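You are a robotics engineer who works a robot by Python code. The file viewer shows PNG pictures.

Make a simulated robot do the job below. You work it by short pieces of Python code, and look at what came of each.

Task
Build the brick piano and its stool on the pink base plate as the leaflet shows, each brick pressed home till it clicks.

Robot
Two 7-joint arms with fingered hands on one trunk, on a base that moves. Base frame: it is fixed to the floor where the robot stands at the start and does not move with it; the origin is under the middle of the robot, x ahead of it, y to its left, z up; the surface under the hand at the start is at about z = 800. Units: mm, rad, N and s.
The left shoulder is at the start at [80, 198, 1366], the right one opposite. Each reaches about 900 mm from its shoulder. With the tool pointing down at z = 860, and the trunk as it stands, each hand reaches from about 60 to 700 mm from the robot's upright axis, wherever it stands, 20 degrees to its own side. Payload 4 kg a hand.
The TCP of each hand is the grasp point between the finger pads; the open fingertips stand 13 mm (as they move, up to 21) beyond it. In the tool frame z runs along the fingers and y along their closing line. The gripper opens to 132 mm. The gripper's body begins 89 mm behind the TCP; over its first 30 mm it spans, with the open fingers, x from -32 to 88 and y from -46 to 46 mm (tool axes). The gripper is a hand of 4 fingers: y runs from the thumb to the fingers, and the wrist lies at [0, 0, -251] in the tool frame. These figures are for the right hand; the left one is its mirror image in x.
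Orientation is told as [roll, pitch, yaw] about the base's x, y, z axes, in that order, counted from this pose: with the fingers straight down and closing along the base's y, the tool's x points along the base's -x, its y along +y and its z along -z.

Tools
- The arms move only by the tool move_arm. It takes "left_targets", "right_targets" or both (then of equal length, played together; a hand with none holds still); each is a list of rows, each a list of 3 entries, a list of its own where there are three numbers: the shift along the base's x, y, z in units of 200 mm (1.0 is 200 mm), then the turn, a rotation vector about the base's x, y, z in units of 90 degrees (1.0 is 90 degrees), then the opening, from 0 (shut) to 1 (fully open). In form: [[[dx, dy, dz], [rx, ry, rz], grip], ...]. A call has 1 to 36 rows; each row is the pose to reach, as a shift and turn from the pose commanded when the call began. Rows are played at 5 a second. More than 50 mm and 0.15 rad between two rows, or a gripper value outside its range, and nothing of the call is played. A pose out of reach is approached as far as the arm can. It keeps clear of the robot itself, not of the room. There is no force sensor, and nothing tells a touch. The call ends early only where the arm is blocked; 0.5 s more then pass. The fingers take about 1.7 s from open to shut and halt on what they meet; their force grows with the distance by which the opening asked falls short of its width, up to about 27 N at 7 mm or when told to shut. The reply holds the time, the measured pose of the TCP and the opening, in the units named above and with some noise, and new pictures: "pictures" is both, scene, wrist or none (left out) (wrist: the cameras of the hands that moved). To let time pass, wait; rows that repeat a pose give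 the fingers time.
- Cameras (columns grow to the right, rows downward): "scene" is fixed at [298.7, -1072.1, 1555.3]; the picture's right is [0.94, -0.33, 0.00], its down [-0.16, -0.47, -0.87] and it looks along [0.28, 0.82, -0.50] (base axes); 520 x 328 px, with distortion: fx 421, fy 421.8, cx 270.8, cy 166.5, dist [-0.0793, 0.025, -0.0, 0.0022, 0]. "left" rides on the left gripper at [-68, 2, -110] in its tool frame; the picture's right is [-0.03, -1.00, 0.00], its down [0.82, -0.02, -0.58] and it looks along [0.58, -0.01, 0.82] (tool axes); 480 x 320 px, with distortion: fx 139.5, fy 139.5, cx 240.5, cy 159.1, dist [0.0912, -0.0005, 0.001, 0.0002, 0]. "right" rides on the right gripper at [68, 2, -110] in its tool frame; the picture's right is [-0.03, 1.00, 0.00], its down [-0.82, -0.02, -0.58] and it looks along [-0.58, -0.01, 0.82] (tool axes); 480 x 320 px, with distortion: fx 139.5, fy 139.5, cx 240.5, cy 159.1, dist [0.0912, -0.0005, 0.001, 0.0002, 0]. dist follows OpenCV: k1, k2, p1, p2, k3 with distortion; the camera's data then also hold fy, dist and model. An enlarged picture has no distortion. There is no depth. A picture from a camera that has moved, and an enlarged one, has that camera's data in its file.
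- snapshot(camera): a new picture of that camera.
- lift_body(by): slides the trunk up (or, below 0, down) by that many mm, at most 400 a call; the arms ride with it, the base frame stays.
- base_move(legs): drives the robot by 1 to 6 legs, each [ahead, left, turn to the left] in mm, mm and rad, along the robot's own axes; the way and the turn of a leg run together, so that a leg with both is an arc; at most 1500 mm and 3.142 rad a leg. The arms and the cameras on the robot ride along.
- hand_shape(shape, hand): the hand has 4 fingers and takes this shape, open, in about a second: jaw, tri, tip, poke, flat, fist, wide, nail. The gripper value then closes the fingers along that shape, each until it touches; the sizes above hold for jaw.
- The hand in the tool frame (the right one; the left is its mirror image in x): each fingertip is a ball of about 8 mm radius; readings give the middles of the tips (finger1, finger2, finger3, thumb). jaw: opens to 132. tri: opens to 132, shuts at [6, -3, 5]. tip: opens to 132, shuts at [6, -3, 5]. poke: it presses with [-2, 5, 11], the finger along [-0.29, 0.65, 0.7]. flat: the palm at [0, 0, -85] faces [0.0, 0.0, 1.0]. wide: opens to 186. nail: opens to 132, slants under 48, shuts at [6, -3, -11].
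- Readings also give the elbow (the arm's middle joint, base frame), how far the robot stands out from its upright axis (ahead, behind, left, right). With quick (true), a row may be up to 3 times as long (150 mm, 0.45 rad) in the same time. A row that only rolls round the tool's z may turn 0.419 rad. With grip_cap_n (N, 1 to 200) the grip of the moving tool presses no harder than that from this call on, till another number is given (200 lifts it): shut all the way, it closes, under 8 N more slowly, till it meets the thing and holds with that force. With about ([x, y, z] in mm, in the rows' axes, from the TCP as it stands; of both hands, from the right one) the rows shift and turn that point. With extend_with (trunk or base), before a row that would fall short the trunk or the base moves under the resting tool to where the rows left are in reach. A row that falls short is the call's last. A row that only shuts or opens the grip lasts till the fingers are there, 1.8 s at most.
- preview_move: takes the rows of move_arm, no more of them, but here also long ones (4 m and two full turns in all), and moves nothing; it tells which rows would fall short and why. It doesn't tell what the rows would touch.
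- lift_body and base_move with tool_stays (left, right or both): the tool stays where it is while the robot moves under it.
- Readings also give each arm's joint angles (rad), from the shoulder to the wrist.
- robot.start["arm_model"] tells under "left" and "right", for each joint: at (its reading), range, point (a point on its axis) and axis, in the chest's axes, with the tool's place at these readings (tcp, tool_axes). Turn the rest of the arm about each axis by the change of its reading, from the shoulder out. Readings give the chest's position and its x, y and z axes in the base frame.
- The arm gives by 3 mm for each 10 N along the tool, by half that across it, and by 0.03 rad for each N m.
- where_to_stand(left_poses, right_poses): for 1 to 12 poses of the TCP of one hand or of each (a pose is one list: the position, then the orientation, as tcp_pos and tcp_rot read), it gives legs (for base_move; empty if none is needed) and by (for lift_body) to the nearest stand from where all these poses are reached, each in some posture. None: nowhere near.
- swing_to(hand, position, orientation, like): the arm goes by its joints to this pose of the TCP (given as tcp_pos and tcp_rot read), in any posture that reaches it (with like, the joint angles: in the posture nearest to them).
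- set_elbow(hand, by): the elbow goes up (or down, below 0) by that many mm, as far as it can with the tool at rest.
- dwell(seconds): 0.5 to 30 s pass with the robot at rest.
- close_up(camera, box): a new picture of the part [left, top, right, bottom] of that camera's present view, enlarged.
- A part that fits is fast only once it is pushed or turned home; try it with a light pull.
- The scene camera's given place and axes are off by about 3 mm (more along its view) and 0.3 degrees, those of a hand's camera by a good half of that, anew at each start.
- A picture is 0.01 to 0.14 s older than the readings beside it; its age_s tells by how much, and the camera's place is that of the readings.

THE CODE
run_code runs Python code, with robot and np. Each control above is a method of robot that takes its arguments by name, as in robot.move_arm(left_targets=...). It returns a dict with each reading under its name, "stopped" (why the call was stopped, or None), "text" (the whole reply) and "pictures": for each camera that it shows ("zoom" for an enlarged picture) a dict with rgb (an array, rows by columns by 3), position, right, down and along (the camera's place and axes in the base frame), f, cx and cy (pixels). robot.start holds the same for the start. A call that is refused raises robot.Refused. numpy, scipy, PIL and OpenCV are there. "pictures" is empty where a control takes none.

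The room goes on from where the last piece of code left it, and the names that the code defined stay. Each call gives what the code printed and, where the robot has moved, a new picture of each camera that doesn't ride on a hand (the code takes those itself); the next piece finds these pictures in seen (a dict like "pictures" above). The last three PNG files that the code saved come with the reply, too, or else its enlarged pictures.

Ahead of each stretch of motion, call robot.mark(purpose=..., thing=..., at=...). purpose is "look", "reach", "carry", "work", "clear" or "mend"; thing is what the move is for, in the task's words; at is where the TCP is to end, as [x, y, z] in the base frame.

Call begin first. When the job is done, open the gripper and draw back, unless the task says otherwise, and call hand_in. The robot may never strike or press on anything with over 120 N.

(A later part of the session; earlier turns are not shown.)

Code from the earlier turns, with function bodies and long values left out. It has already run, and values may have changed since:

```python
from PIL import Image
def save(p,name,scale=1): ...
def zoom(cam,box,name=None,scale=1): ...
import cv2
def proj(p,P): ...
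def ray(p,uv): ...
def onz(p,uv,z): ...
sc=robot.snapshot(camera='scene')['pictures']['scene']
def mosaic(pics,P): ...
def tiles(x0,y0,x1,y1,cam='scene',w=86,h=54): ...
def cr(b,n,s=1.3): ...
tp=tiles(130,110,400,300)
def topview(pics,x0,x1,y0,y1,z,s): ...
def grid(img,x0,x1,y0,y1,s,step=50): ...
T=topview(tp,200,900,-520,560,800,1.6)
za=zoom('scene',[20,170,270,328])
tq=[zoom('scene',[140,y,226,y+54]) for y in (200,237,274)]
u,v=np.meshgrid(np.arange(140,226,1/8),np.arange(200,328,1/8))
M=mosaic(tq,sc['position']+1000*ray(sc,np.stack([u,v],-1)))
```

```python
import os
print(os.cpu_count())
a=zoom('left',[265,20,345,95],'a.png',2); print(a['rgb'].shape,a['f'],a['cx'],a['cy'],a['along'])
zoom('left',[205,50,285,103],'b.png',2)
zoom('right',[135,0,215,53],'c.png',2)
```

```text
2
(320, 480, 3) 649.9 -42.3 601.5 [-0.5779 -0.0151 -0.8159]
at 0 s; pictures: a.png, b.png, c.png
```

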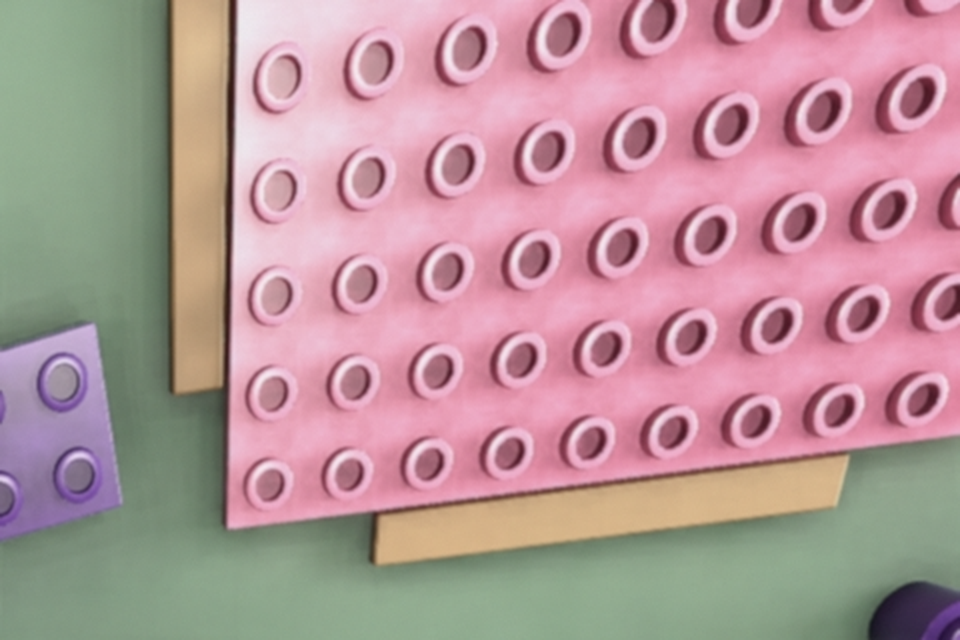

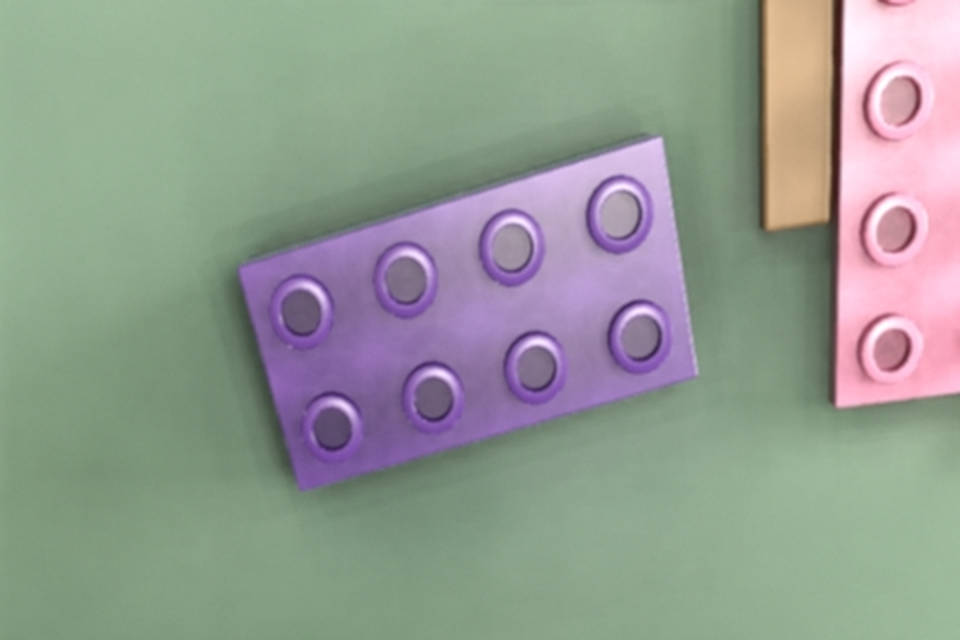

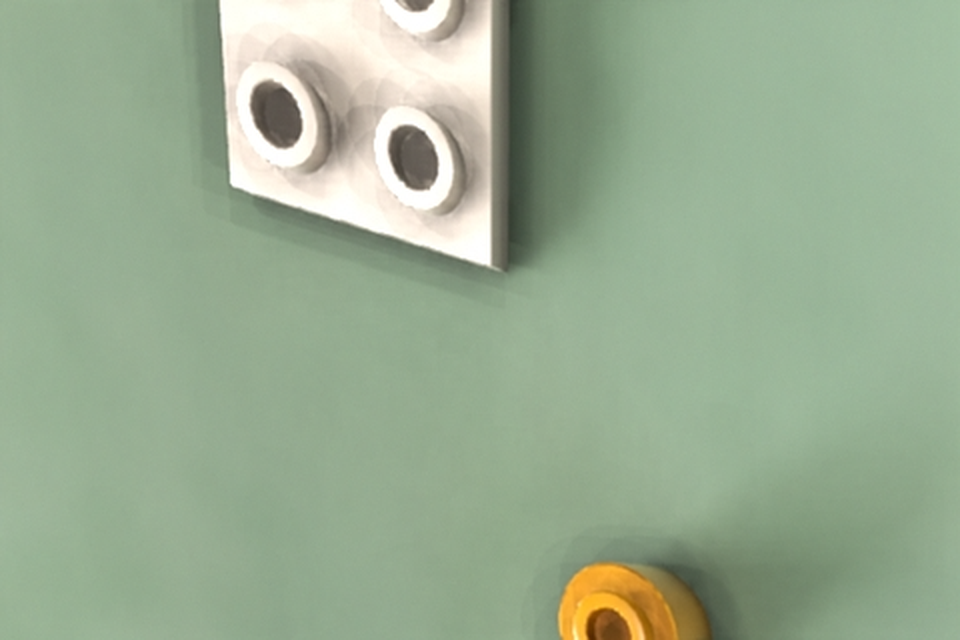

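```python
lib=r'''
import numpy as np, cv2
from PIL import Image
from scipy.spatial.transform import Rotation as Rot
from scipy.ndimage import map_coordinates, gaussian_filter
G=dict(ro=4.7,ri=3.1,hs=4.4,gap=0.1)
def Rz(a): return Rot.from_euler('z',a).as_matrix()
def mkT(R,t):
    T=np.eye(4); T[:3,:3]=R; T[:3,3]=t; return T
def Txy(x,y,z,a): return mkT(Rz(a),[x,y,z])
def app(T,P): return np.asarray(P,float)@T[:3,:3].T+T[:3,3]
def dT(v): return mkT(Rot.from_rotvec(v[3:6]).as_matrix(),v[:3])
def inv(T): return mkT(T[:3,:3].T,-T[:3,:3].T@T[:3,3])
def desc(T):
    e=np.degrees(Rot.from_matrix(T[:3,:3]).as_euler('xyz')); return 'p=[%.2f %.2f %.2f] rpy=[%.2f %.2f %.2f]'%(*T[:3,3],*e)
def part(kind,nx,ny,h):
    st=[((i-(nx-1)/2)*16,(j-(ny-1)/2)*16) for i in range(nx) for j in range(ny)]
    if kind=='tile': st=[]
    if kind=='slope': st=[s for s in st if s[1]>0]
    return dict(kind=kind,nx=nx,ny=ny,h=h,studs=np.array(st).reshape(-1,2))
def circ(c,r,z,n):
    a=(np.arange(n)+.5)*2*np.pi/n
    return np.stack([c[0]+r*np.cos(a),c[1]+r*np.sin(a),np.full(n,z)],1),np.stack([-np.sin(a),np.cos(a),0*a],1)
def seg(a,b,step=1.2):
    a=np.array(a,float);b=np.array(b,float);L=np.linalg.norm(b-a);n=max(2,int(L/step)); t=(np.arange(n)+1)/(n+1)
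    return a+t[:,None]*(b-a),np.tile((b-a)/L,(n,1))
def edges(m,cl):
    # types: 0 top edge,1 vertical,2 bottom,3 stud outer top,4 stud inner top,5 stud base
    E=[];a=m['nx']*8-G['gap'];b=m['ny']*8-G['gap'];h=m['h']
    if m['kind']=='round':
        n=int(a*5); E.append(circ((0,0),a,h,n)+(0,)); E.append(circ((0,0),a,0,n)+(2,))
        d=np.hypot(cl[0],cl[1]); 
        if d>a+1:
            t0=np.arctan2(cl[1],cl[0]); dl=np.arccos(a/d)
            for t in (t0-dl,t0+dl):
                x,y=a*np.cos(t),a*np.sin(t); E.append(seg((x,y,0),(x,y,h),0.8)+(1,))
    elif m['kind']=='slope':
        l=G.get('lip',3.4); y0=G.get('sy',0.0)
        prof=[(-b,0),(-b,l),(y0,h),(b,h),(b,0)]
        for k in range(5):
            p,q=prof[k],prof[(k+1)%5]
            E.append(seg((-a,)+p,(a,)+p)+(2 if p[1]==0 else 0,))
            for x in(-a,a): E.append(seg((x,)+p,(x,)+q)+(2 if k==4 else 1,))
    else:
        c=[(-a,-b),(a,-b),(a,b),(-a,b)]
        for k in range(4):
            p,q=c[k],c[(k+1)%4]
            E.append(seg(p+(h,),q+(h,))+(0,)); E.append(seg(p+(0,),q+(0,))+(2,)); E.append(seg(p+(0,),p+(h,))+(1,))
    for s in m['studs']:
        E.append(circ(s,G['ro'],h+G['hs'],16)+(3,)); E.append(circ(s,G['ri'],h+G['hs'],12)+(4,)); E.append(circ(s,G['ro'],h,12)+(5,))
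    return np.vstack([e[0] for e in E]),np.vstack([e[1] for e in E]),np.concatenate([np.full(len(e[0]),e[2]) for e in E])
def hitcyl(o,d,c,r,z0,z1):
    ox=o[:,None,0]-c[None,:,0]; oy=o[:,None,1]-c[None,:,1]; A=(d[:,0]**2+d[:,1]**2+1e-12)[:,None]
    B=ox*d[:,0:1]+oy*d[:,1:2]; D=B*B-A*(ox*ox+oy*oy-r*r); s=np.sqrt(np.maximum(D,0))
    dz=np.where(abs(d[:,2])<1e-9,1e-9,d[:,2]); ta=((z0-o[:,2])/dz)[:,None]; tb=((z1-o[:,2])/dz)[:,None]
    t0=np.maximum(np.maximum((-B-s)/A,np.minimum(ta,tb)),0); t1=np.minimum(np.minimum((-B+s)/A,np.maximum(ta,tb)),1)
    return ((D>0)&(t1>t0)).any(1)
def occl(P,C,objs,e=0.12):
    hid=np.zeros(len(P),bool)
    for m,T in objs:
        Ti=inv(T); o=app(Ti,P); d=app(Ti,C)-o; a=m['nx']*8-G['gap']-e;b=m['ny']*8-G['gap']-e;h=m['h']
        if m['kind']=='round': hid|=hitcyl(o,d,np.zeros((1,2)),a,e,h-e)
        else:
            pl=[((1,0,0),a),((-1,0,0),a),((0,1,0),b),((0,-1,0),b),((0,0,1),h-e),((0,0,-1),-e)]
            if m['kind']=='slope':
                l=G.get('lip',3.4); y0=G.get('sy',0.0); n=np.array([0,-(h-l),y0+b]); n/=np.linalg.norm(n); pl.append((n,n@[0,y0,h]-e))
            t0=np.zeros(len(P));t1=np.ones(len(P))
            for n,c in pl:
                dn=d@np.array(n,float); dn=np.where(abs(dn)<1e-9,1e-9,dn); t=(c-o@np.array(n,float))/dn
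                t0=np.where(dn<0,np.maximum(t0,t),t0); t1=np.where(dn>0,np.minimum(t1,t),t1)
            hid|=t1>t0
        if len(m['studs']): hid|=hitcyl(o,d,m['studs'],G['ro']-e,h-1,h+G['hs']-e)
    return hid
def occaps(P,C,caps):
    hid=np.zeros(len(P),bool); d=C-P; L=np.linalg.norm(d,axis=1); d=d/L[:,None]
    for c,r in caps:
        v=c-P; t=np.clip((v*d).sum(1),0,L); hid|=np.linalg.norm(v-t[:,None]*d,axis=1)<r
    return hid
def pj(v,Tc,P):
    q=app(inv(Tc),P); return np.stack([v['f']*q[...,0]/q[...,2]+v['cx'],v['f']*q[...,1]/q[...,2]+v['cy']],-1)
def bp(v,Tc,uv,z):
    uv=np.asarray(uv,float); d=np.stack([(uv[...,0]-v['cx'])/v['f'],(uv[...,1]-v['cy'])/v['f'],np.ones(uv.shape[:-1])],-1)@Tc[:3,:3].T
    return Tc[:3,3]+d*((z-Tc[2,3])/d[...,2])[...,None]
def camT(p):
    R=np.stack([p['right'],p['down'],p['along']],1); U,_,V=np.linalg.svd(R); return mkT(U@V,p['position'])
def meanT(Ts): return mkT(Rot.from_matrix([T[:3,:3] for T in Ts]).mean().as_matrix(),np.mean([T[:3,3] for T in Ts],0))
def visible(v,Tc,m,T,objs,types=None):
    p,t,ty=edges(m,app(inv(T),Tc[:3,3])); P=app(T,p); uv=pj(v,Tc,P); H,W=v['rgb'].shape[:2]
    k=(uv[:,0]>4)&(uv[:,1]>4)&(uv[:,0]<W-5)&(uv[:,1]<H-5)&(app(inv(Tc),P)[:,2]>10)
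    if types is not None: k&=np.isin(ty,types)
    k[k]=v['ok'][uv[k,1].astype(int),uv[k,0].astype(int)]
    p,t,ty,P,uv=p[k],t[k],ty[k],P[k],uv[k]
    k=~occl(P,Tc[:3,3],objs)
    if v.get('caps'): k&=~occaps(P,Tc[:3,3],v['caps'])
    p,t,ty,P,uv=p[k],t[k],ty[k],P[k],uv[k]
    t2=pj(v,Tc,P+0.1*t@T[:3,:3].T)-uv; t2/=np.linalg.norm(t2,axis=1)[:,None]+1e-12
    return p,ty,uv,np.stack([-t2[:,1],t2[:,0]],1),v['f']/app(inv(Tc),P)[:,2]
def grads(v):
    if 'g' not in v:
        im=np.sqrt(v['rgb'].astype(np.float32)+8)*22
        v['g']=[np.stack([gaussian_filter(im[...,c],0.9,order=o) for c in range(3)],-1) for o in((0,1),(1,0))]
    return v['g']
def match(v,uv,n,R):
    gx,gy=grads(v); s=np.linspace(-1,1,41)[None,:]*R[:,None]; q=(uv[:,None,:]+s[...,None]*n[:,None,:]).astype(np.float32)
    a=cv2.remap(gx,q[...,0],q[...,1],cv2.INTER_CUBIC); b=cv2.remap(gy,q[...,0],q[...,1],cv2.INTER_CUBIC)
    gn=np.linalg.norm(a*n[:,None,0:1]+b*n[:,None,1:2],axis=-1); gt=np.linalg.norm(-a*n[:,None,1:2]+b*n[:,None,0:1],axis=-1)
    pk=np.zeros_like(gn,bool); pk[:,1:-1]=(gn[:,1:-1]>gn[:,:-2])&(gn[:,1:-1]>=gn[:,2:])
    sc=np.where(pk&(gn>1.6*gt)&(gn>1.5),np.sqrt(gn)*np.exp(-0.7*(s/R[:,None])**2),0); i=np.clip(sc.argmax(1),1,39); r=np.arange(len(uv))
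    y0,y1,y2=gn[r,i-1],gn[r,i],gn[r,i+1]; dl=np.clip(0.5*(y0-y2)/(y0-2*y1+y2-1e-9),-1,1)
    return s[r,i]+dl*R/20, np.where(sc[r,i]>0,np.minimum(y1/12,1),0)
def solve(views,objs,state,x0,prior,Rs=(3,2,1.5,1,1,0.7,0.7),types=(0,1,2,3,4),verbose=False,fit=None,extra=None):
    # state(x)-> (list of camera T, list of object T); objs: list of models; prior: sigma for each x
    x=np.array(x0,float); prior=np.array(prior,float)
    for Rm in Rs:
        Cs,Ts=state(x); O=[]
        for vi,v in enumerate(views):
            pres=[i for i in range(len(objs)) if v.get('has') is None or i in v['has']]
            so=[(objs[i],Ts[i]) for i in pres]
            for oi in pres:
                if fit is not None and oi not in fit: continue
                p,ty,uv,n,sc=visible(v,Cs[vi],objs[oi],Ts[oi],so,types)
                if len(p)<3: continue
                d,w=match(v,uv,n,np.maximum(Rm*sc,1.6)); k=w>0
                O.append((vi,oi,p[k],uv[k]+d[k,None]*n[k],n[k],w[k],np.maximum(Rm*sc[k]*0.35,0.6),ty[k],sc[k],len(p)))
        def res(x):
            Cs,Ts=state(x); return np.concatenate([((pj(views[o[0]],Cs[o[0]],app(Ts[o[1]],o[2]))-o[3])*o[4]).sum(1) for o in O])
        w0=np.concatenate([o[5] for o in O]); c=np.concatenate([o[6] for o in O])
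        for it in range(3):
            r=res(x)
            if it==0: J=np.stack([(res(x+np.eye(len(x))[i]*1e-5)-r)/1e-5 for i in range(len(x))],1)
            w=w0/(1+(r/c)**2)/9
            A=J.T@(J*w[:,None])+np.diag(1/prior**2); b=J.T@(r*w)+x/prior**2
            x=x-np.linalg.solve(A,b)
    r=res(x); sd=np.sqrt(np.diag(np.linalg.inv(A))); i=0; info=[]
    for o in O:
        ri=r[i:i+len(o[2])]; i+=len(o[2]); info.append((o[0],o[1],ri,o))
        if verbose and len(ri): print(' view',o[0],'obj',o[1],'n',len(ri),'/',o[9],'med %.2f px (%.2f mm)'%(np.median(abs(ri)),np.median(abs(ri)/o[8])))
    return x,sd,info
def overlay(v,Tc,objs,name=None,scale=2,which=None,crop=None,gam=1.0):
    im=cv2.resize((255*(v['rgb']/255.)**gam).astype(np.uint8),None,fx=scale,fy=scale,interpolation=cv2.INTER_CUBIC); U=[]
    for i,(m,T) in enumerate(objs):
        if which is not None and i not in which: continue
        p,ty,uv,n,sc=visible(v,Tc,m,T,objs,(0,1,2,3,4))
        uv=(uv+.5)*scale-.5; U.append(uv)
        for u in uv: cv2.circle(im,(int(round(u[0]*8)),int(round(u[1]*8))),7,[(255,255,0),(0,255,255),(255,60,0)][i%3],-1,cv2.LINE_AA,3)
    if crop is not None:
        U=np.vstack(U); a=np.maximum(U.min(0)-crop,0).astype(int); b=(U.max(0)+crop).astype(int); im=im[a[1]:b[1],a[0]:b[0]]
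    if name: Image.fromarray(im).save(name)
    return im
'''
open('lib.py','w').write(lib); exec(lib)
rs=[robot.snapshot(camera='left') for _ in range(6)]
print(rs[0].keys())
for r in rs: p=r['pictures']['left']; print(p['position'],p['along'],p['right'])
for _ in range(3): p=zoom('left',[200,100,280,153]); print(p['position'],p['along'],p['f'],p['cx'],p['cy'])
```

```text
dict_keys(['stopped', 'text', 'taken', 'pictures'])
[ 411.5  187.5 1121.7] [-0.5779 -0.0151 -0.8159] [ 0.0261 -0.9997 -0.    ]
[ 411.5  187.5 1121.7] [-0.5779 -0.0151 -0.8159] [ 0.0261 -0.9997 -0.    ]
[ 411.5  187.5 1121.7] [-0.5779 -0.0151 -0.8159] [ 0.0261 -0.9997 -0.    ]
[ 411.5  187.5 1121.7] [-0.5779 -0.0151 -0.8159] [ 0.0261 -0.9997 -0.    ]
[ 411.5  187.5 1121.7] [-0.5779 -0.0151 -0.8159] [ 0.0261 -0.9997 -0.    ]
[ 411.5  187.5 1121.7] [-0.5779 -0.0151 -0.8159] [ 0.0261 -0.9997 -0.    ]
[ 411.5  187.5 1121.7] [-0.5779 -0.0151 -0.8159] 843.6 242.7 354.4
[ 411.5  187.5 1121.7] [-0.5779 -0.0151 -0.8159] 843.6 242.7 354.4
[ 411.5  187.5 1121.7] [-0.5779 -0.0151 -0.8159] 843.6 242.7 354.4
at 0 s; pictures: 093_zoom.png, 094_zoom.png, 095_zoom.png
```

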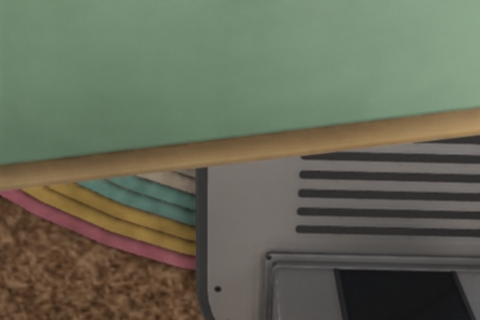

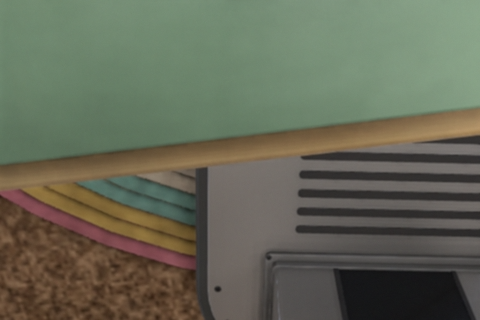

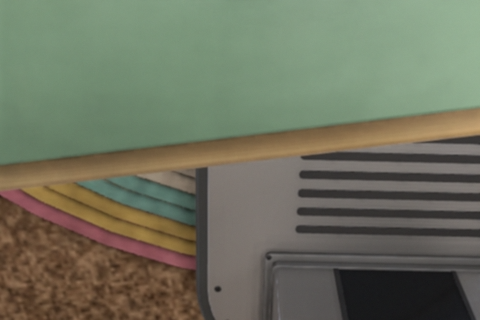

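```python
SIZE={'scene':(520,328),'left':(480,320),'right':(480,320)}
def look(cam,pts,f=None,mg=4):
    raw=robot.snapshot(camera=cam)['pictures'][cam]; W,H=SIZE[cam]; Tc=camT(raw)
    q=app(inv(Tc),pts); q=q[q[:,2]>15]; n=q[:,:2]/q[:,2:]
    lim=(1.4,1.02) if cam!='scene' else (0.7,0.42)
    n0=np.maximum(n.min(0),[-lim[0],-lim[1]]); n1=np.minimum(n.max(0),lim)
    f=f or (2500 if cam=='scene' else 780)
    n0=n0-mg/raw['f']; n1=n1+mg/raw['f']
    X,Y=np.meshgrid(np.arange(n0[0],n1[0],1/f),np.arange(n0[1],n1[1],1/f))
    P=app(Tc,np.stack([X,Y,np.ones_like(X)],-1)*500)
    uv=proj(raw,P[::8,::8]).reshape(-1,2); a=np.maximum(uv.min(0)-2,0); b=np.minimum(uv.max(0)+3,[W,H])
    w,h=(86,54) if cam=='scene' else (80,53.3); ps=[]
    def sp(a,b,w,M):
        k=max(1,int(np.ceil((b-a-w)/(w*0.85)))+1)
        return np.clip(np.linspace(a,b-w,k) if k>1 else np.array([(a+b-w)/2]),0,M-w-0.01)
    for y in sp(a[1],b[1],h,H):
        for x in sp(a[0],b[0],w,W): ps.append(zoom(cam,[x,y,x+w,y+h]))
    out=np.zeros(X.shape+(3,),np.float32); Wt=np.zeros(X.shape,np.float32)
    for p in ps:
        hh,ww=p['rgb'].shape[:2]; u=(p['f']*X[0]+p['cx']).astype(np.float32); v_=(p['f']*Y[:,0]+p['cy']).astype(np.float32)
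        iu=np.where((u>0)&(u<ww-1))[0]; iv=np.where((v_>0)&(v_<hh-1))[0]
        if len(iu)==0 or len(iv)==0: continue
        U,V=np.meshgrid(u[iu],v_[iv]); m=np.clip(np.minimum(np.minimum(U,ww-1-U),np.minimum(V,hh-1-V)),0,40)**2
        s=(slice(iv[0],iv[-1]+1),slice(iu[0],iu[-1]+1))
        out[s]+=cv2.remap(p['rgb'],U,V,cv2.INTER_CUBIC)*m[...,None]; Wt[s]+=m
    rgb=np.clip(out/np.maximum(Wt,1e-6)[...,None],0,255).astype(np.uint8)
    ok=cv2.erode((Wt>0).astype(np.uint8),np.ones((7,7),np.uint8))>0
    return dict(cam=cam,rgb=rgb,ok=ok,f=f,cx=-n0[0]*f,cy=-n0[1]*f,T=Tc,nt=len(ps),drift=np.ptp([p['position'] for p in ps],axis=0))
def boxpts(x0,x1,y0,y1,z0,z1): return np.array([[x,y,z] for x in(x0,x1) for y in(y0,y1) for z in(z0,z1)],float)
vS0=look('scene',boxpts(330,850,-400,560,800,830)); vL0=look('left',boxpts(330,520,-40,470,800,825)); vR0=look('right',boxpts(430,850,-400,260,800,825))
for v,n in((vS0,'a'),(vL0,'b'),(vR0,'c')): print(v['rgb'].shape,v['nt']); Image.fromarray(v['rgb']).save(n+'.png')
```

```text
(1249, 1492, 3) 20
(574, 2120, 3) 21
(1047, 1955, 3) 35
at 0 s; pictures: a.png, c.png
```

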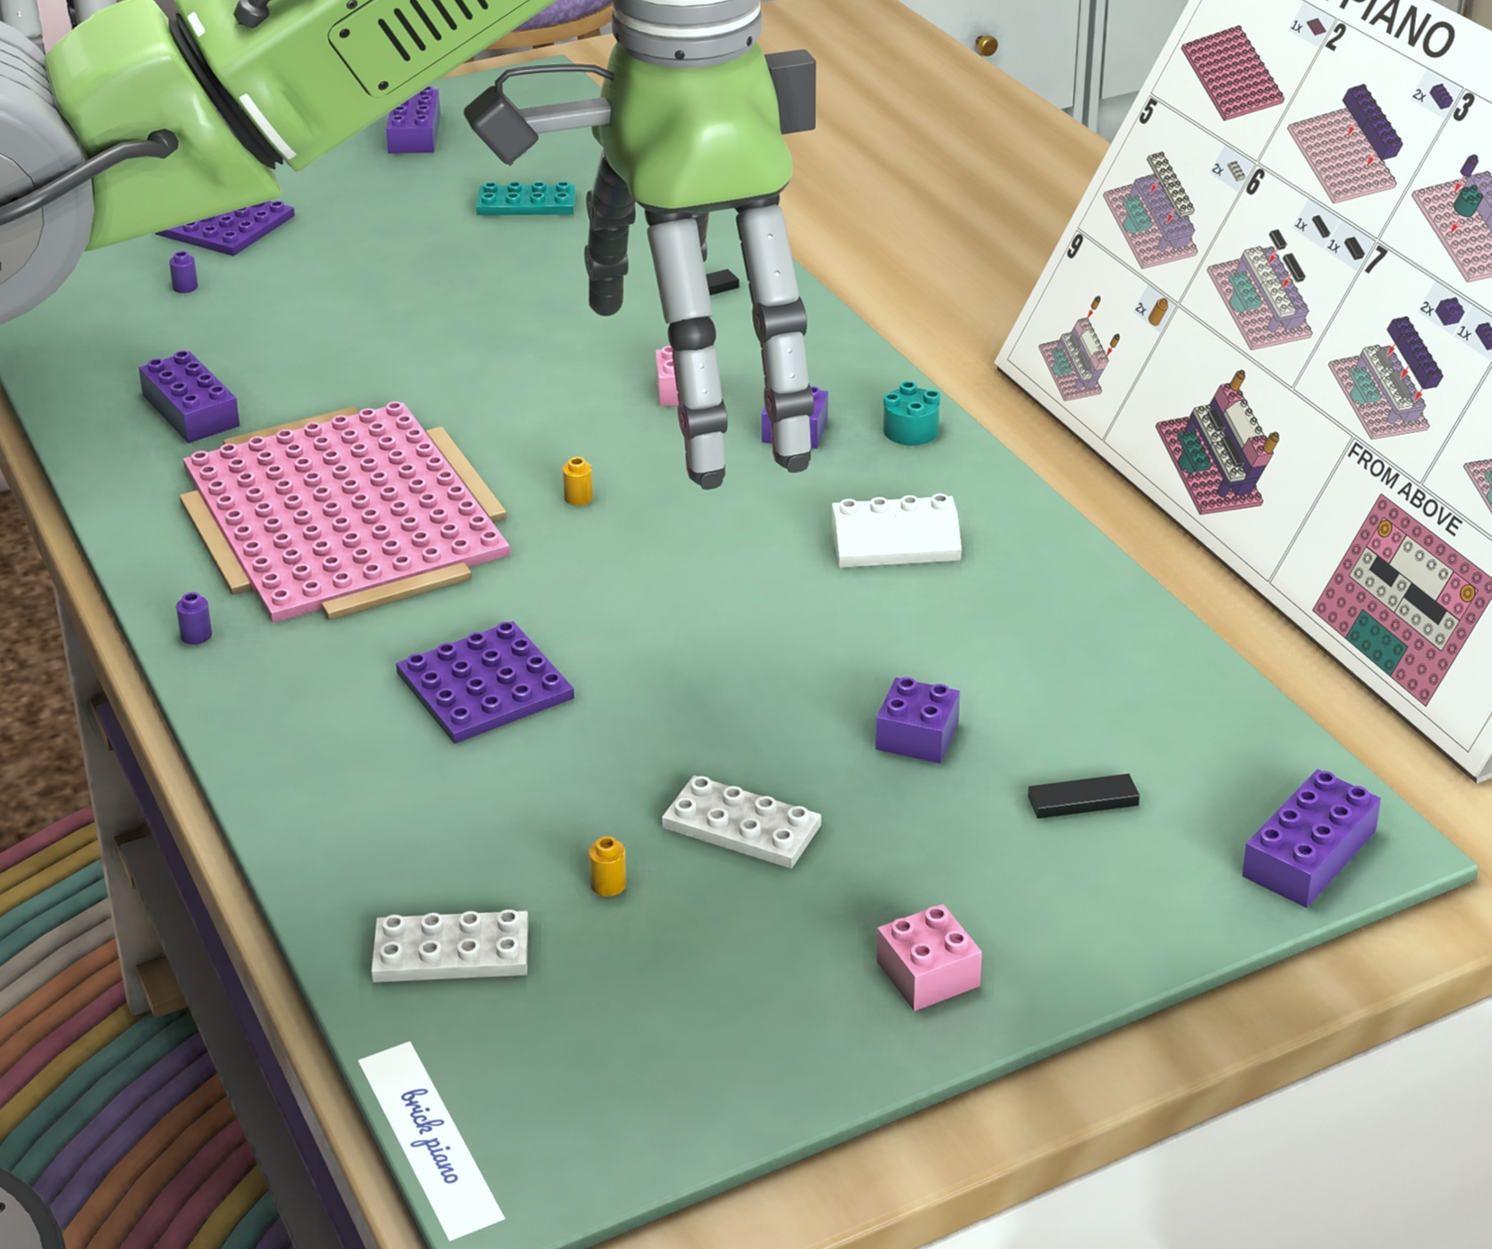

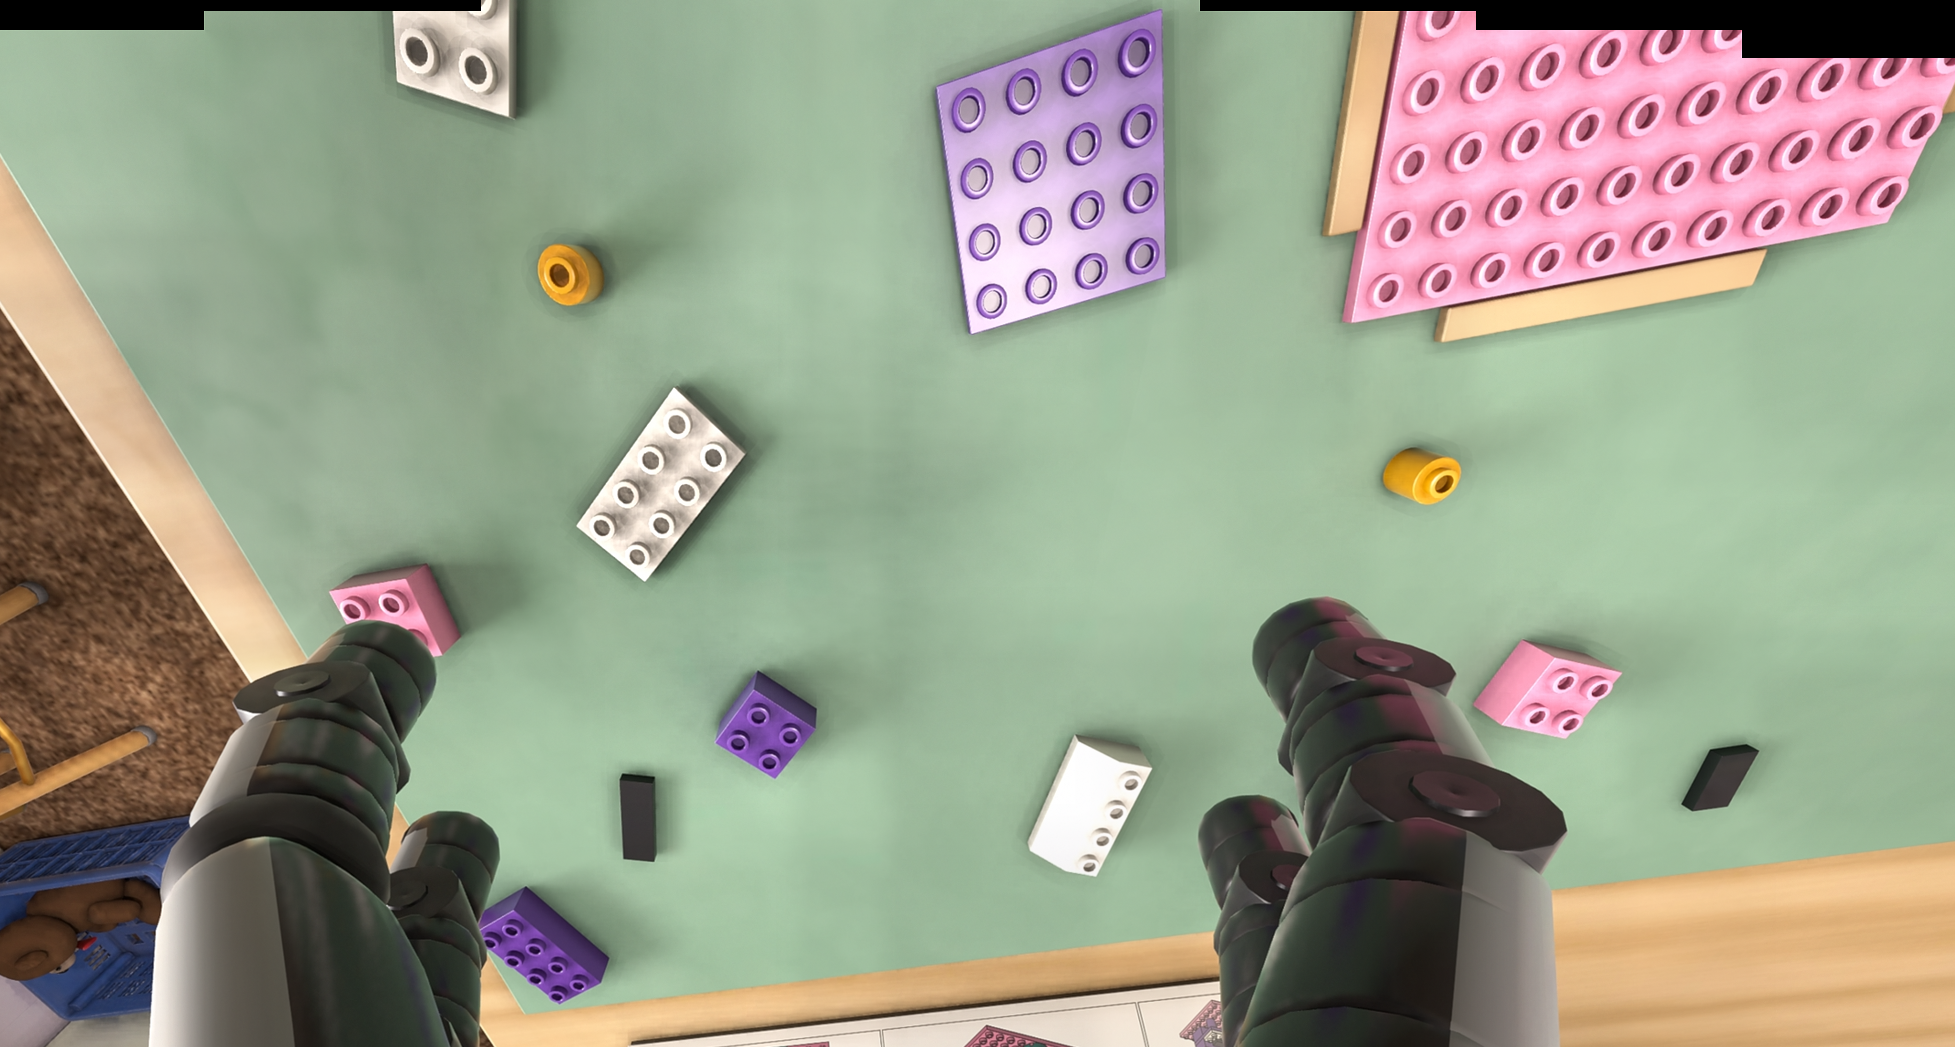

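View /workdir/runs/start0/b.png

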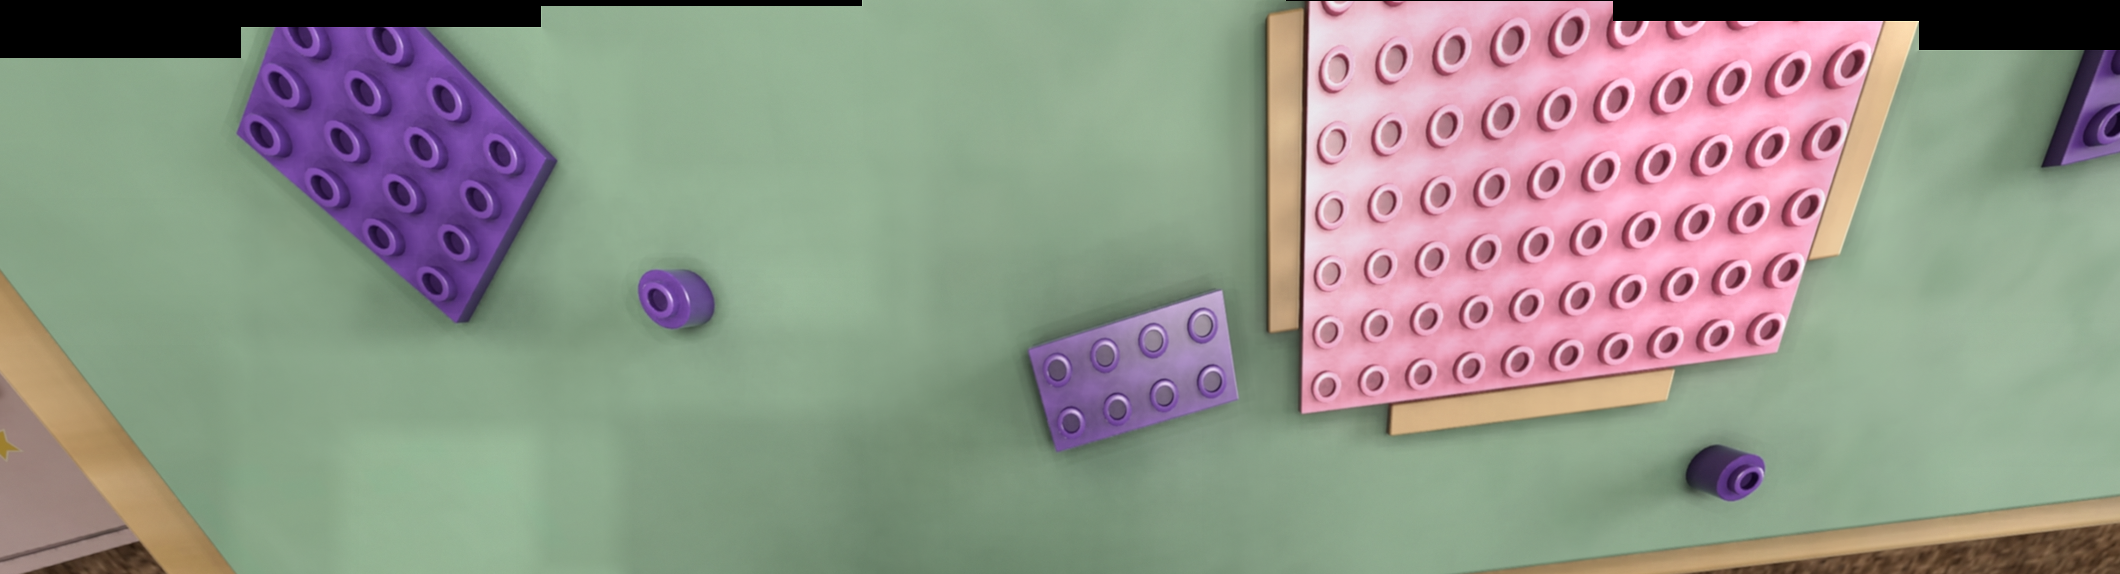

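```python
from scipy.optimize import least_squares
HB,HP=19.2,6.4
PM=dict(base=part('box',10,8,HP),A=part('box',4,2,HB),B=part('box',4,2,HB),C=part('box',4,2,HB),legL=part('round',1,1,HB),legR=part('round',1,1,HB),
 rnd=part('round',2,2,HB),P1=part('box',4,4,HP),P2=part('box',4,4,HP),seat=part('box',4,2,HP),W1=part('box',4,2,HP),W2=part('box',4,2,HP),
 t2=part('tile',2,1,HP),t3=part('tile',3,1,HP),pa=part('box',2,2,HB),pb=part('box',2,2,HB),ka=part('box',2,2,HB),kb=part('box',2,2,HB),slope=part('slope',4,2,HB),g1=part('round',1,1,HB),g2=part('round',1,1,HB))
names=list(PM); sB,sP=HB+4.4,HP+4.4
S,Lf,Rt=0,1,2
obs=[('base',S,(-80,-64,HP),(184,459)),('base',S,(80,-64,HP),(272,613)),('base',S,(80,64,HP),(509,545)),('base',S,(-72,56,sP),(395,406)),
('base',Lf,(-80,-64,HP),(1301,412)),('base',Lf,(80,-64,HP),(1778,351)),('base',Lf,(-72,24,sP),(1335,68)),('base',Lf,(72,8,sP),(1850,63)),
('base',Rt,(80,64,HP),(1351,322)),('base',Rt,(-80,64,HP),(1887,222)),('base',Rt,(72,8,sP),(1425,92)),
('A',Lf,(-24,8,sB),(1057,369)),('A',Lf,(24,8,sB),(1203,324)),('A',Lf,(-24,-8,sB),(1071,421)),('A',S,(-24,-8,sB),(155,361)),('A',S,(-24,8,sB),(181,355)),
('P1',Lf,(-32,-32,HP),(237,133)),('P1',Lf,(32,-32,HP),(457,322)),('P1',Lf,(32,32,HP),(549,157)),
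('legL',Lf,(0,0,sB),(659,298)),('legL',S,(0,0,sB),(183,256)),('legR',Lf,(0,0,sB),(1747,480)),('legR',S,(0,0,sB),(194,598)),
('P2',Rt,(32,-32,HP),(937,87)),('P2',Rt,(-32,-32,HP),(1161,10)),('P2',Rt,(-32,32,HP),(1164,276)),('P2',S,(-32,-32,HP),(397,663)),('P2',S,(32,32,HP),(573,692)),
('g1',Rt,(0,0,sB),(1443,483)),('g1',S,(0,0,sB),(578,461)),('g2',Rt,(0,0,sB),(559,275)),('g2',S,(0,0,sB),(608,843)),
('W1',Rt,(-24,-8,sP),(678,424)),('W1',Rt,(24,8,sP),(638,556)),('W1',S,(-24,-8,sP),(685,805)),('W1',S,(24,8,sP),(798,813)),
('W2',S,(-24,8,sP),(392,921)),('W2',S,(24,8,sP),(508,916)),('W2',S,(24,-8,sP),(507,946)),('W2',Rt,(24,8,sP),(478,72)),('W2',Rt,(24,-8,sP),(418,51)),
('pa',Rt,(-8,-8,sB),(759,716)),('pa',Rt,(8,8,sB),(769,762)),('pa',S,(-8,-8,sB),(896,705)),('pa',S,(8,8,sB),(940,690)),
('ka',S,(-8,8,sB),(902,927)),('ka',S,(8,8,sB),(936,913)),('ka',S,(8,-8,sB),(955,939)),('ka',Rt,(-8,8,sB),(393,603)),
('kb',Rt,(-8,-8,sB),(1565,681)),('kb',Rt,(8,8,sB),(1569,722)),('kb',Rt,(-8,8,sB),(1599,688)),
('t3',S,(-24,8,HP),(1028,787)),('t3',S,(24,-8,HP),(1139,793)),('t3',Rt,(24,8,HP),(655,860)),('t3',Rt,(-24,-8,HP),(620,780)),
('t2',Rt,(-16,8,HP),(1758,750)),('t2',Rt,(16,8,HP),(1728,807)),('t2',Rt,(16,-8,HP),(1693,811)),
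('slope',Rt,(-24,8,sB),(1130,782)),('slope',Rt,(24,8,sB),(1088,865)),('slope',S,(-24,8,sB),(848,505)),('slope',S,(24,8,sB),(940,498)),
('C',S,(24,8,sB),(1325,777)),('C',S,(24,-8,sB),(1358,792)),('C',S,(-24,8,sB),(1270,834)),('C',Rt,(-24,8,sB),(511,930)),('C',Rt,(24,8,sB),(579,984)),
('B',S,(32,-16,0),(388,151)),('B',S,(32,16,0),(433,151)),('B',S,(-32,16,HB),(439,90)),
('seat',S,(-24,8,sP),(490,187)),('seat',S,(24,8,sP),(565,186)),('seat',S,(-24,-8,sP),(487,199)),('seat',S,(24,-8,sP),(564,198)),
('rnd',S,(8,8,sB),(908,386)),('rnd',S,(8,-8,sB),(931,392)),('rnd',S,(-8,-8,sB),(915,406)),('rnd',S,(-8,8,sB),(892,398)),
('pb',S,(-16,-16,0),(763,441)),('pb',S,(16,-16,0),(817,447)),('pb',S,(16,16,HB),(828,392))]
V0=[vS0,vL0,vR0]
ini={}
for n in names:
    o=[q for q in obs if q[0]==n]; W=np.array([bp(V0[q[1]],V0[q[1]]['T'],q[3],800+q[2][2])[:2] for q in o]); Lc=np.array([q[2][:2] for q in o],float)
    w=(W-W.mean(0))@[1,1j]; l=(Lc-Lc.mean(0))@[1,1j]; a=np.angle((w*l.conj()).sum()+1e-9)
    ini[n]=[*(W.mean(0)-Rz(a)[:2,:2]@Lc.mean(0)),a]
def st0(x):
    Cs=[V0[i]['T']@dT(x[6*i:6*i+6]) for i in range(3)]
    return Cs,[Txy(ini[n][0]+x[19+3*i],ini[n][1]+x[20+3*i],800+x[18],ini[n][2]+x[21+3*i]) for i,n in enumerate(names)]
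pr=np.array([3,3,5,.005,.005,.005]+[1.2,1.2,1.5,.003,.003,.003]*2+[10]+[50,50,0.5]*len(names))
def rr(x):
    Cs,Ts=st0(x); return np.concatenate([pj(V0[q[1]],Cs[q[1]],app(Ts[names.index(q[0])],q[2]))-q[3] for q in obs]+[x/pr])
s=least_squares(rr,np.zeros(len(pr)),loss='soft_l1',x_scale=pr); x1=s.x
print(np.round(x1[:19],4)); e=rr(x1)[:2*len(obs)].reshape(-1,2)
print([(q[0],q[1],np.round(k,1)) for q,k in zip(obs,e) if abs(k).max()>2], np.sqrt((e**2).mean()))
x2,sd,info=solve(V0,[PM[n] for n in names],st0,x1,pr,Rs=(1.2,1,0.8,0.7))
print(np.round(x2[:19],4)); print(np.round(sd[:19],4))
Cs,Ts=st0(x2)
for n,T in zip(names,Ts): print(n,desc(T))
objs=[(PM[n],T) for n,T in zip(names,Ts)]
overlay(vS0,Cs[0],objs,'a.png',1.3); overlay(vL0,Cs[1],objs,'b.png',2,which=[0,1,5],crop=20); overlay(vR0,Cs[2],objs,'c.png',1);
```

```text
[ 1.9933e+00 -2.0640e-01 -4.7299e+00 -1.5000e-03 -4.1000e-03  3.3000e-03
 -5.2930e-01 -5.3550e-01  7.6730e-01  1.2000e-03 -9.0000e-04  0.0000e+00
 -1.7820e-01  3.0900e-02 -9.4740e-01  8.0000e-04 -4.2000e-03 -8.0000e-04
  6.2483e+00]
[('base', 1, array([-2.6,  0.1])), ('base', 1, array([ 2.4, -0.4])), ('base', 2, array([2.1, 0.1])), ('A', 0, array([1.3, 2.1])), ('legR', 0, array([-2.1, -0.7])), ('P2', 2, array([0.5, 2.6])), ('P2', 0, array([ 1.7, -3. ])), ('W2', 0, array([2. , 0.1])), ('B', 0, array([ 0.2, -2.7])), ('seat', 0, array([ 2.3, -0.4])), ('rnd', 0, array([0.4, 2. ])), ('pb', 0, array([ 0.5, -3. ]))] 0.9555010647144647
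[ 1.4421e+00 -1.8088e+00 -5.9042e+00 -2.2000e-03 -3.3000e-03  1.7000e-03
 -2.6860e-01 -9.3000e-01  3.2210e-01  5.0000e-04 -1.4000e-03 -0.0000e+00
  8.0000e-04 -5.0260e-01 -9.0970e-01 -2.2000e-03 -2.5000e-03 -2.3000e-03
  6.9789e+00]
[1.7608e+00 1.0417e+00 1.1436e+00 4.0000e-04 1.4000e-03 9.0000e-04
 8.4100e-01 9.5710e-01 9.8620e-01 1.7000e-03 1.0000e-03 1.3000e-03
 8.4570e-01 9.0980e-01 9.3850e-01 8.0000e-04 1.0000e-03 1.3000e-03
 9.4390e-01]
base p=[445.84 51.21 806.98] rpy=[0.00 0.00 -81.85]
A p=[382.96 180.74 806.98] rpy=[0.00 0.00 -73.74]
B p=[581.72 501.96 806.98] rpy=[0.00 0.00 -106.49]
C p=[798.68 -358.25 806.98] rpy=[0.00 0.00 31.76]
legL p=[399.90 329.72 806.98] rpy=[0.00 0.00 0.01]
legR p=[356.36 -34.72 806.98] rpy=[0.00 0.00 0.01]
rnd p=[763.37 24.96 806.98] rpy=[0.00 0.00 33.71]
P1 p=[436.03 405.64 806.98] rpy=[0.00 0.00 -137.18]
P2 p=[482.51 -121.57 806.98] rpy=[0.00 0.00 -76.98]
seat p=[627.52 366.12 806.98] rpy=[0.00 0.00 -17.57]
W1 p=[567.57 -258.58 806.98] rpy=[0.00 0.00 -44.22]
W2 p=[427.12 -292.93 806.98] rpy=[0.00 0.00 -15.38]
t2 p=[708.03 219.77 806.98] rpy=[0.00 0.00 9.05]
t3 p=[719.48 -293.51 806.98] rpy=[0.00 0.00 -8.68]
pa p=[665.56 -225.75 806.98] rpy=[0.00 0.00 -37.81]
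pb p=[701.81 46.79 806.98] rpy=[0.00 0.00 -30.99]
ka p=[611.71 -371.00 806.98] rpy=[0.00 0.00 7.48]
kb p=[656.08 108.49 806.98] rpy=[0.00 0.00 -13.41]
slope p=[713.48 -77.68 806.98] rpy=[0.00 0.00 -13.26]
g1 p=[568.31 21.20 806.98] rpy=[0.00 0.00 0.01]
g2 p=[500.81 -275.10 806.98] rpy=[0.00 0.00 0.01]
at 0 s; pictures: a.png, b.png, c.png
```

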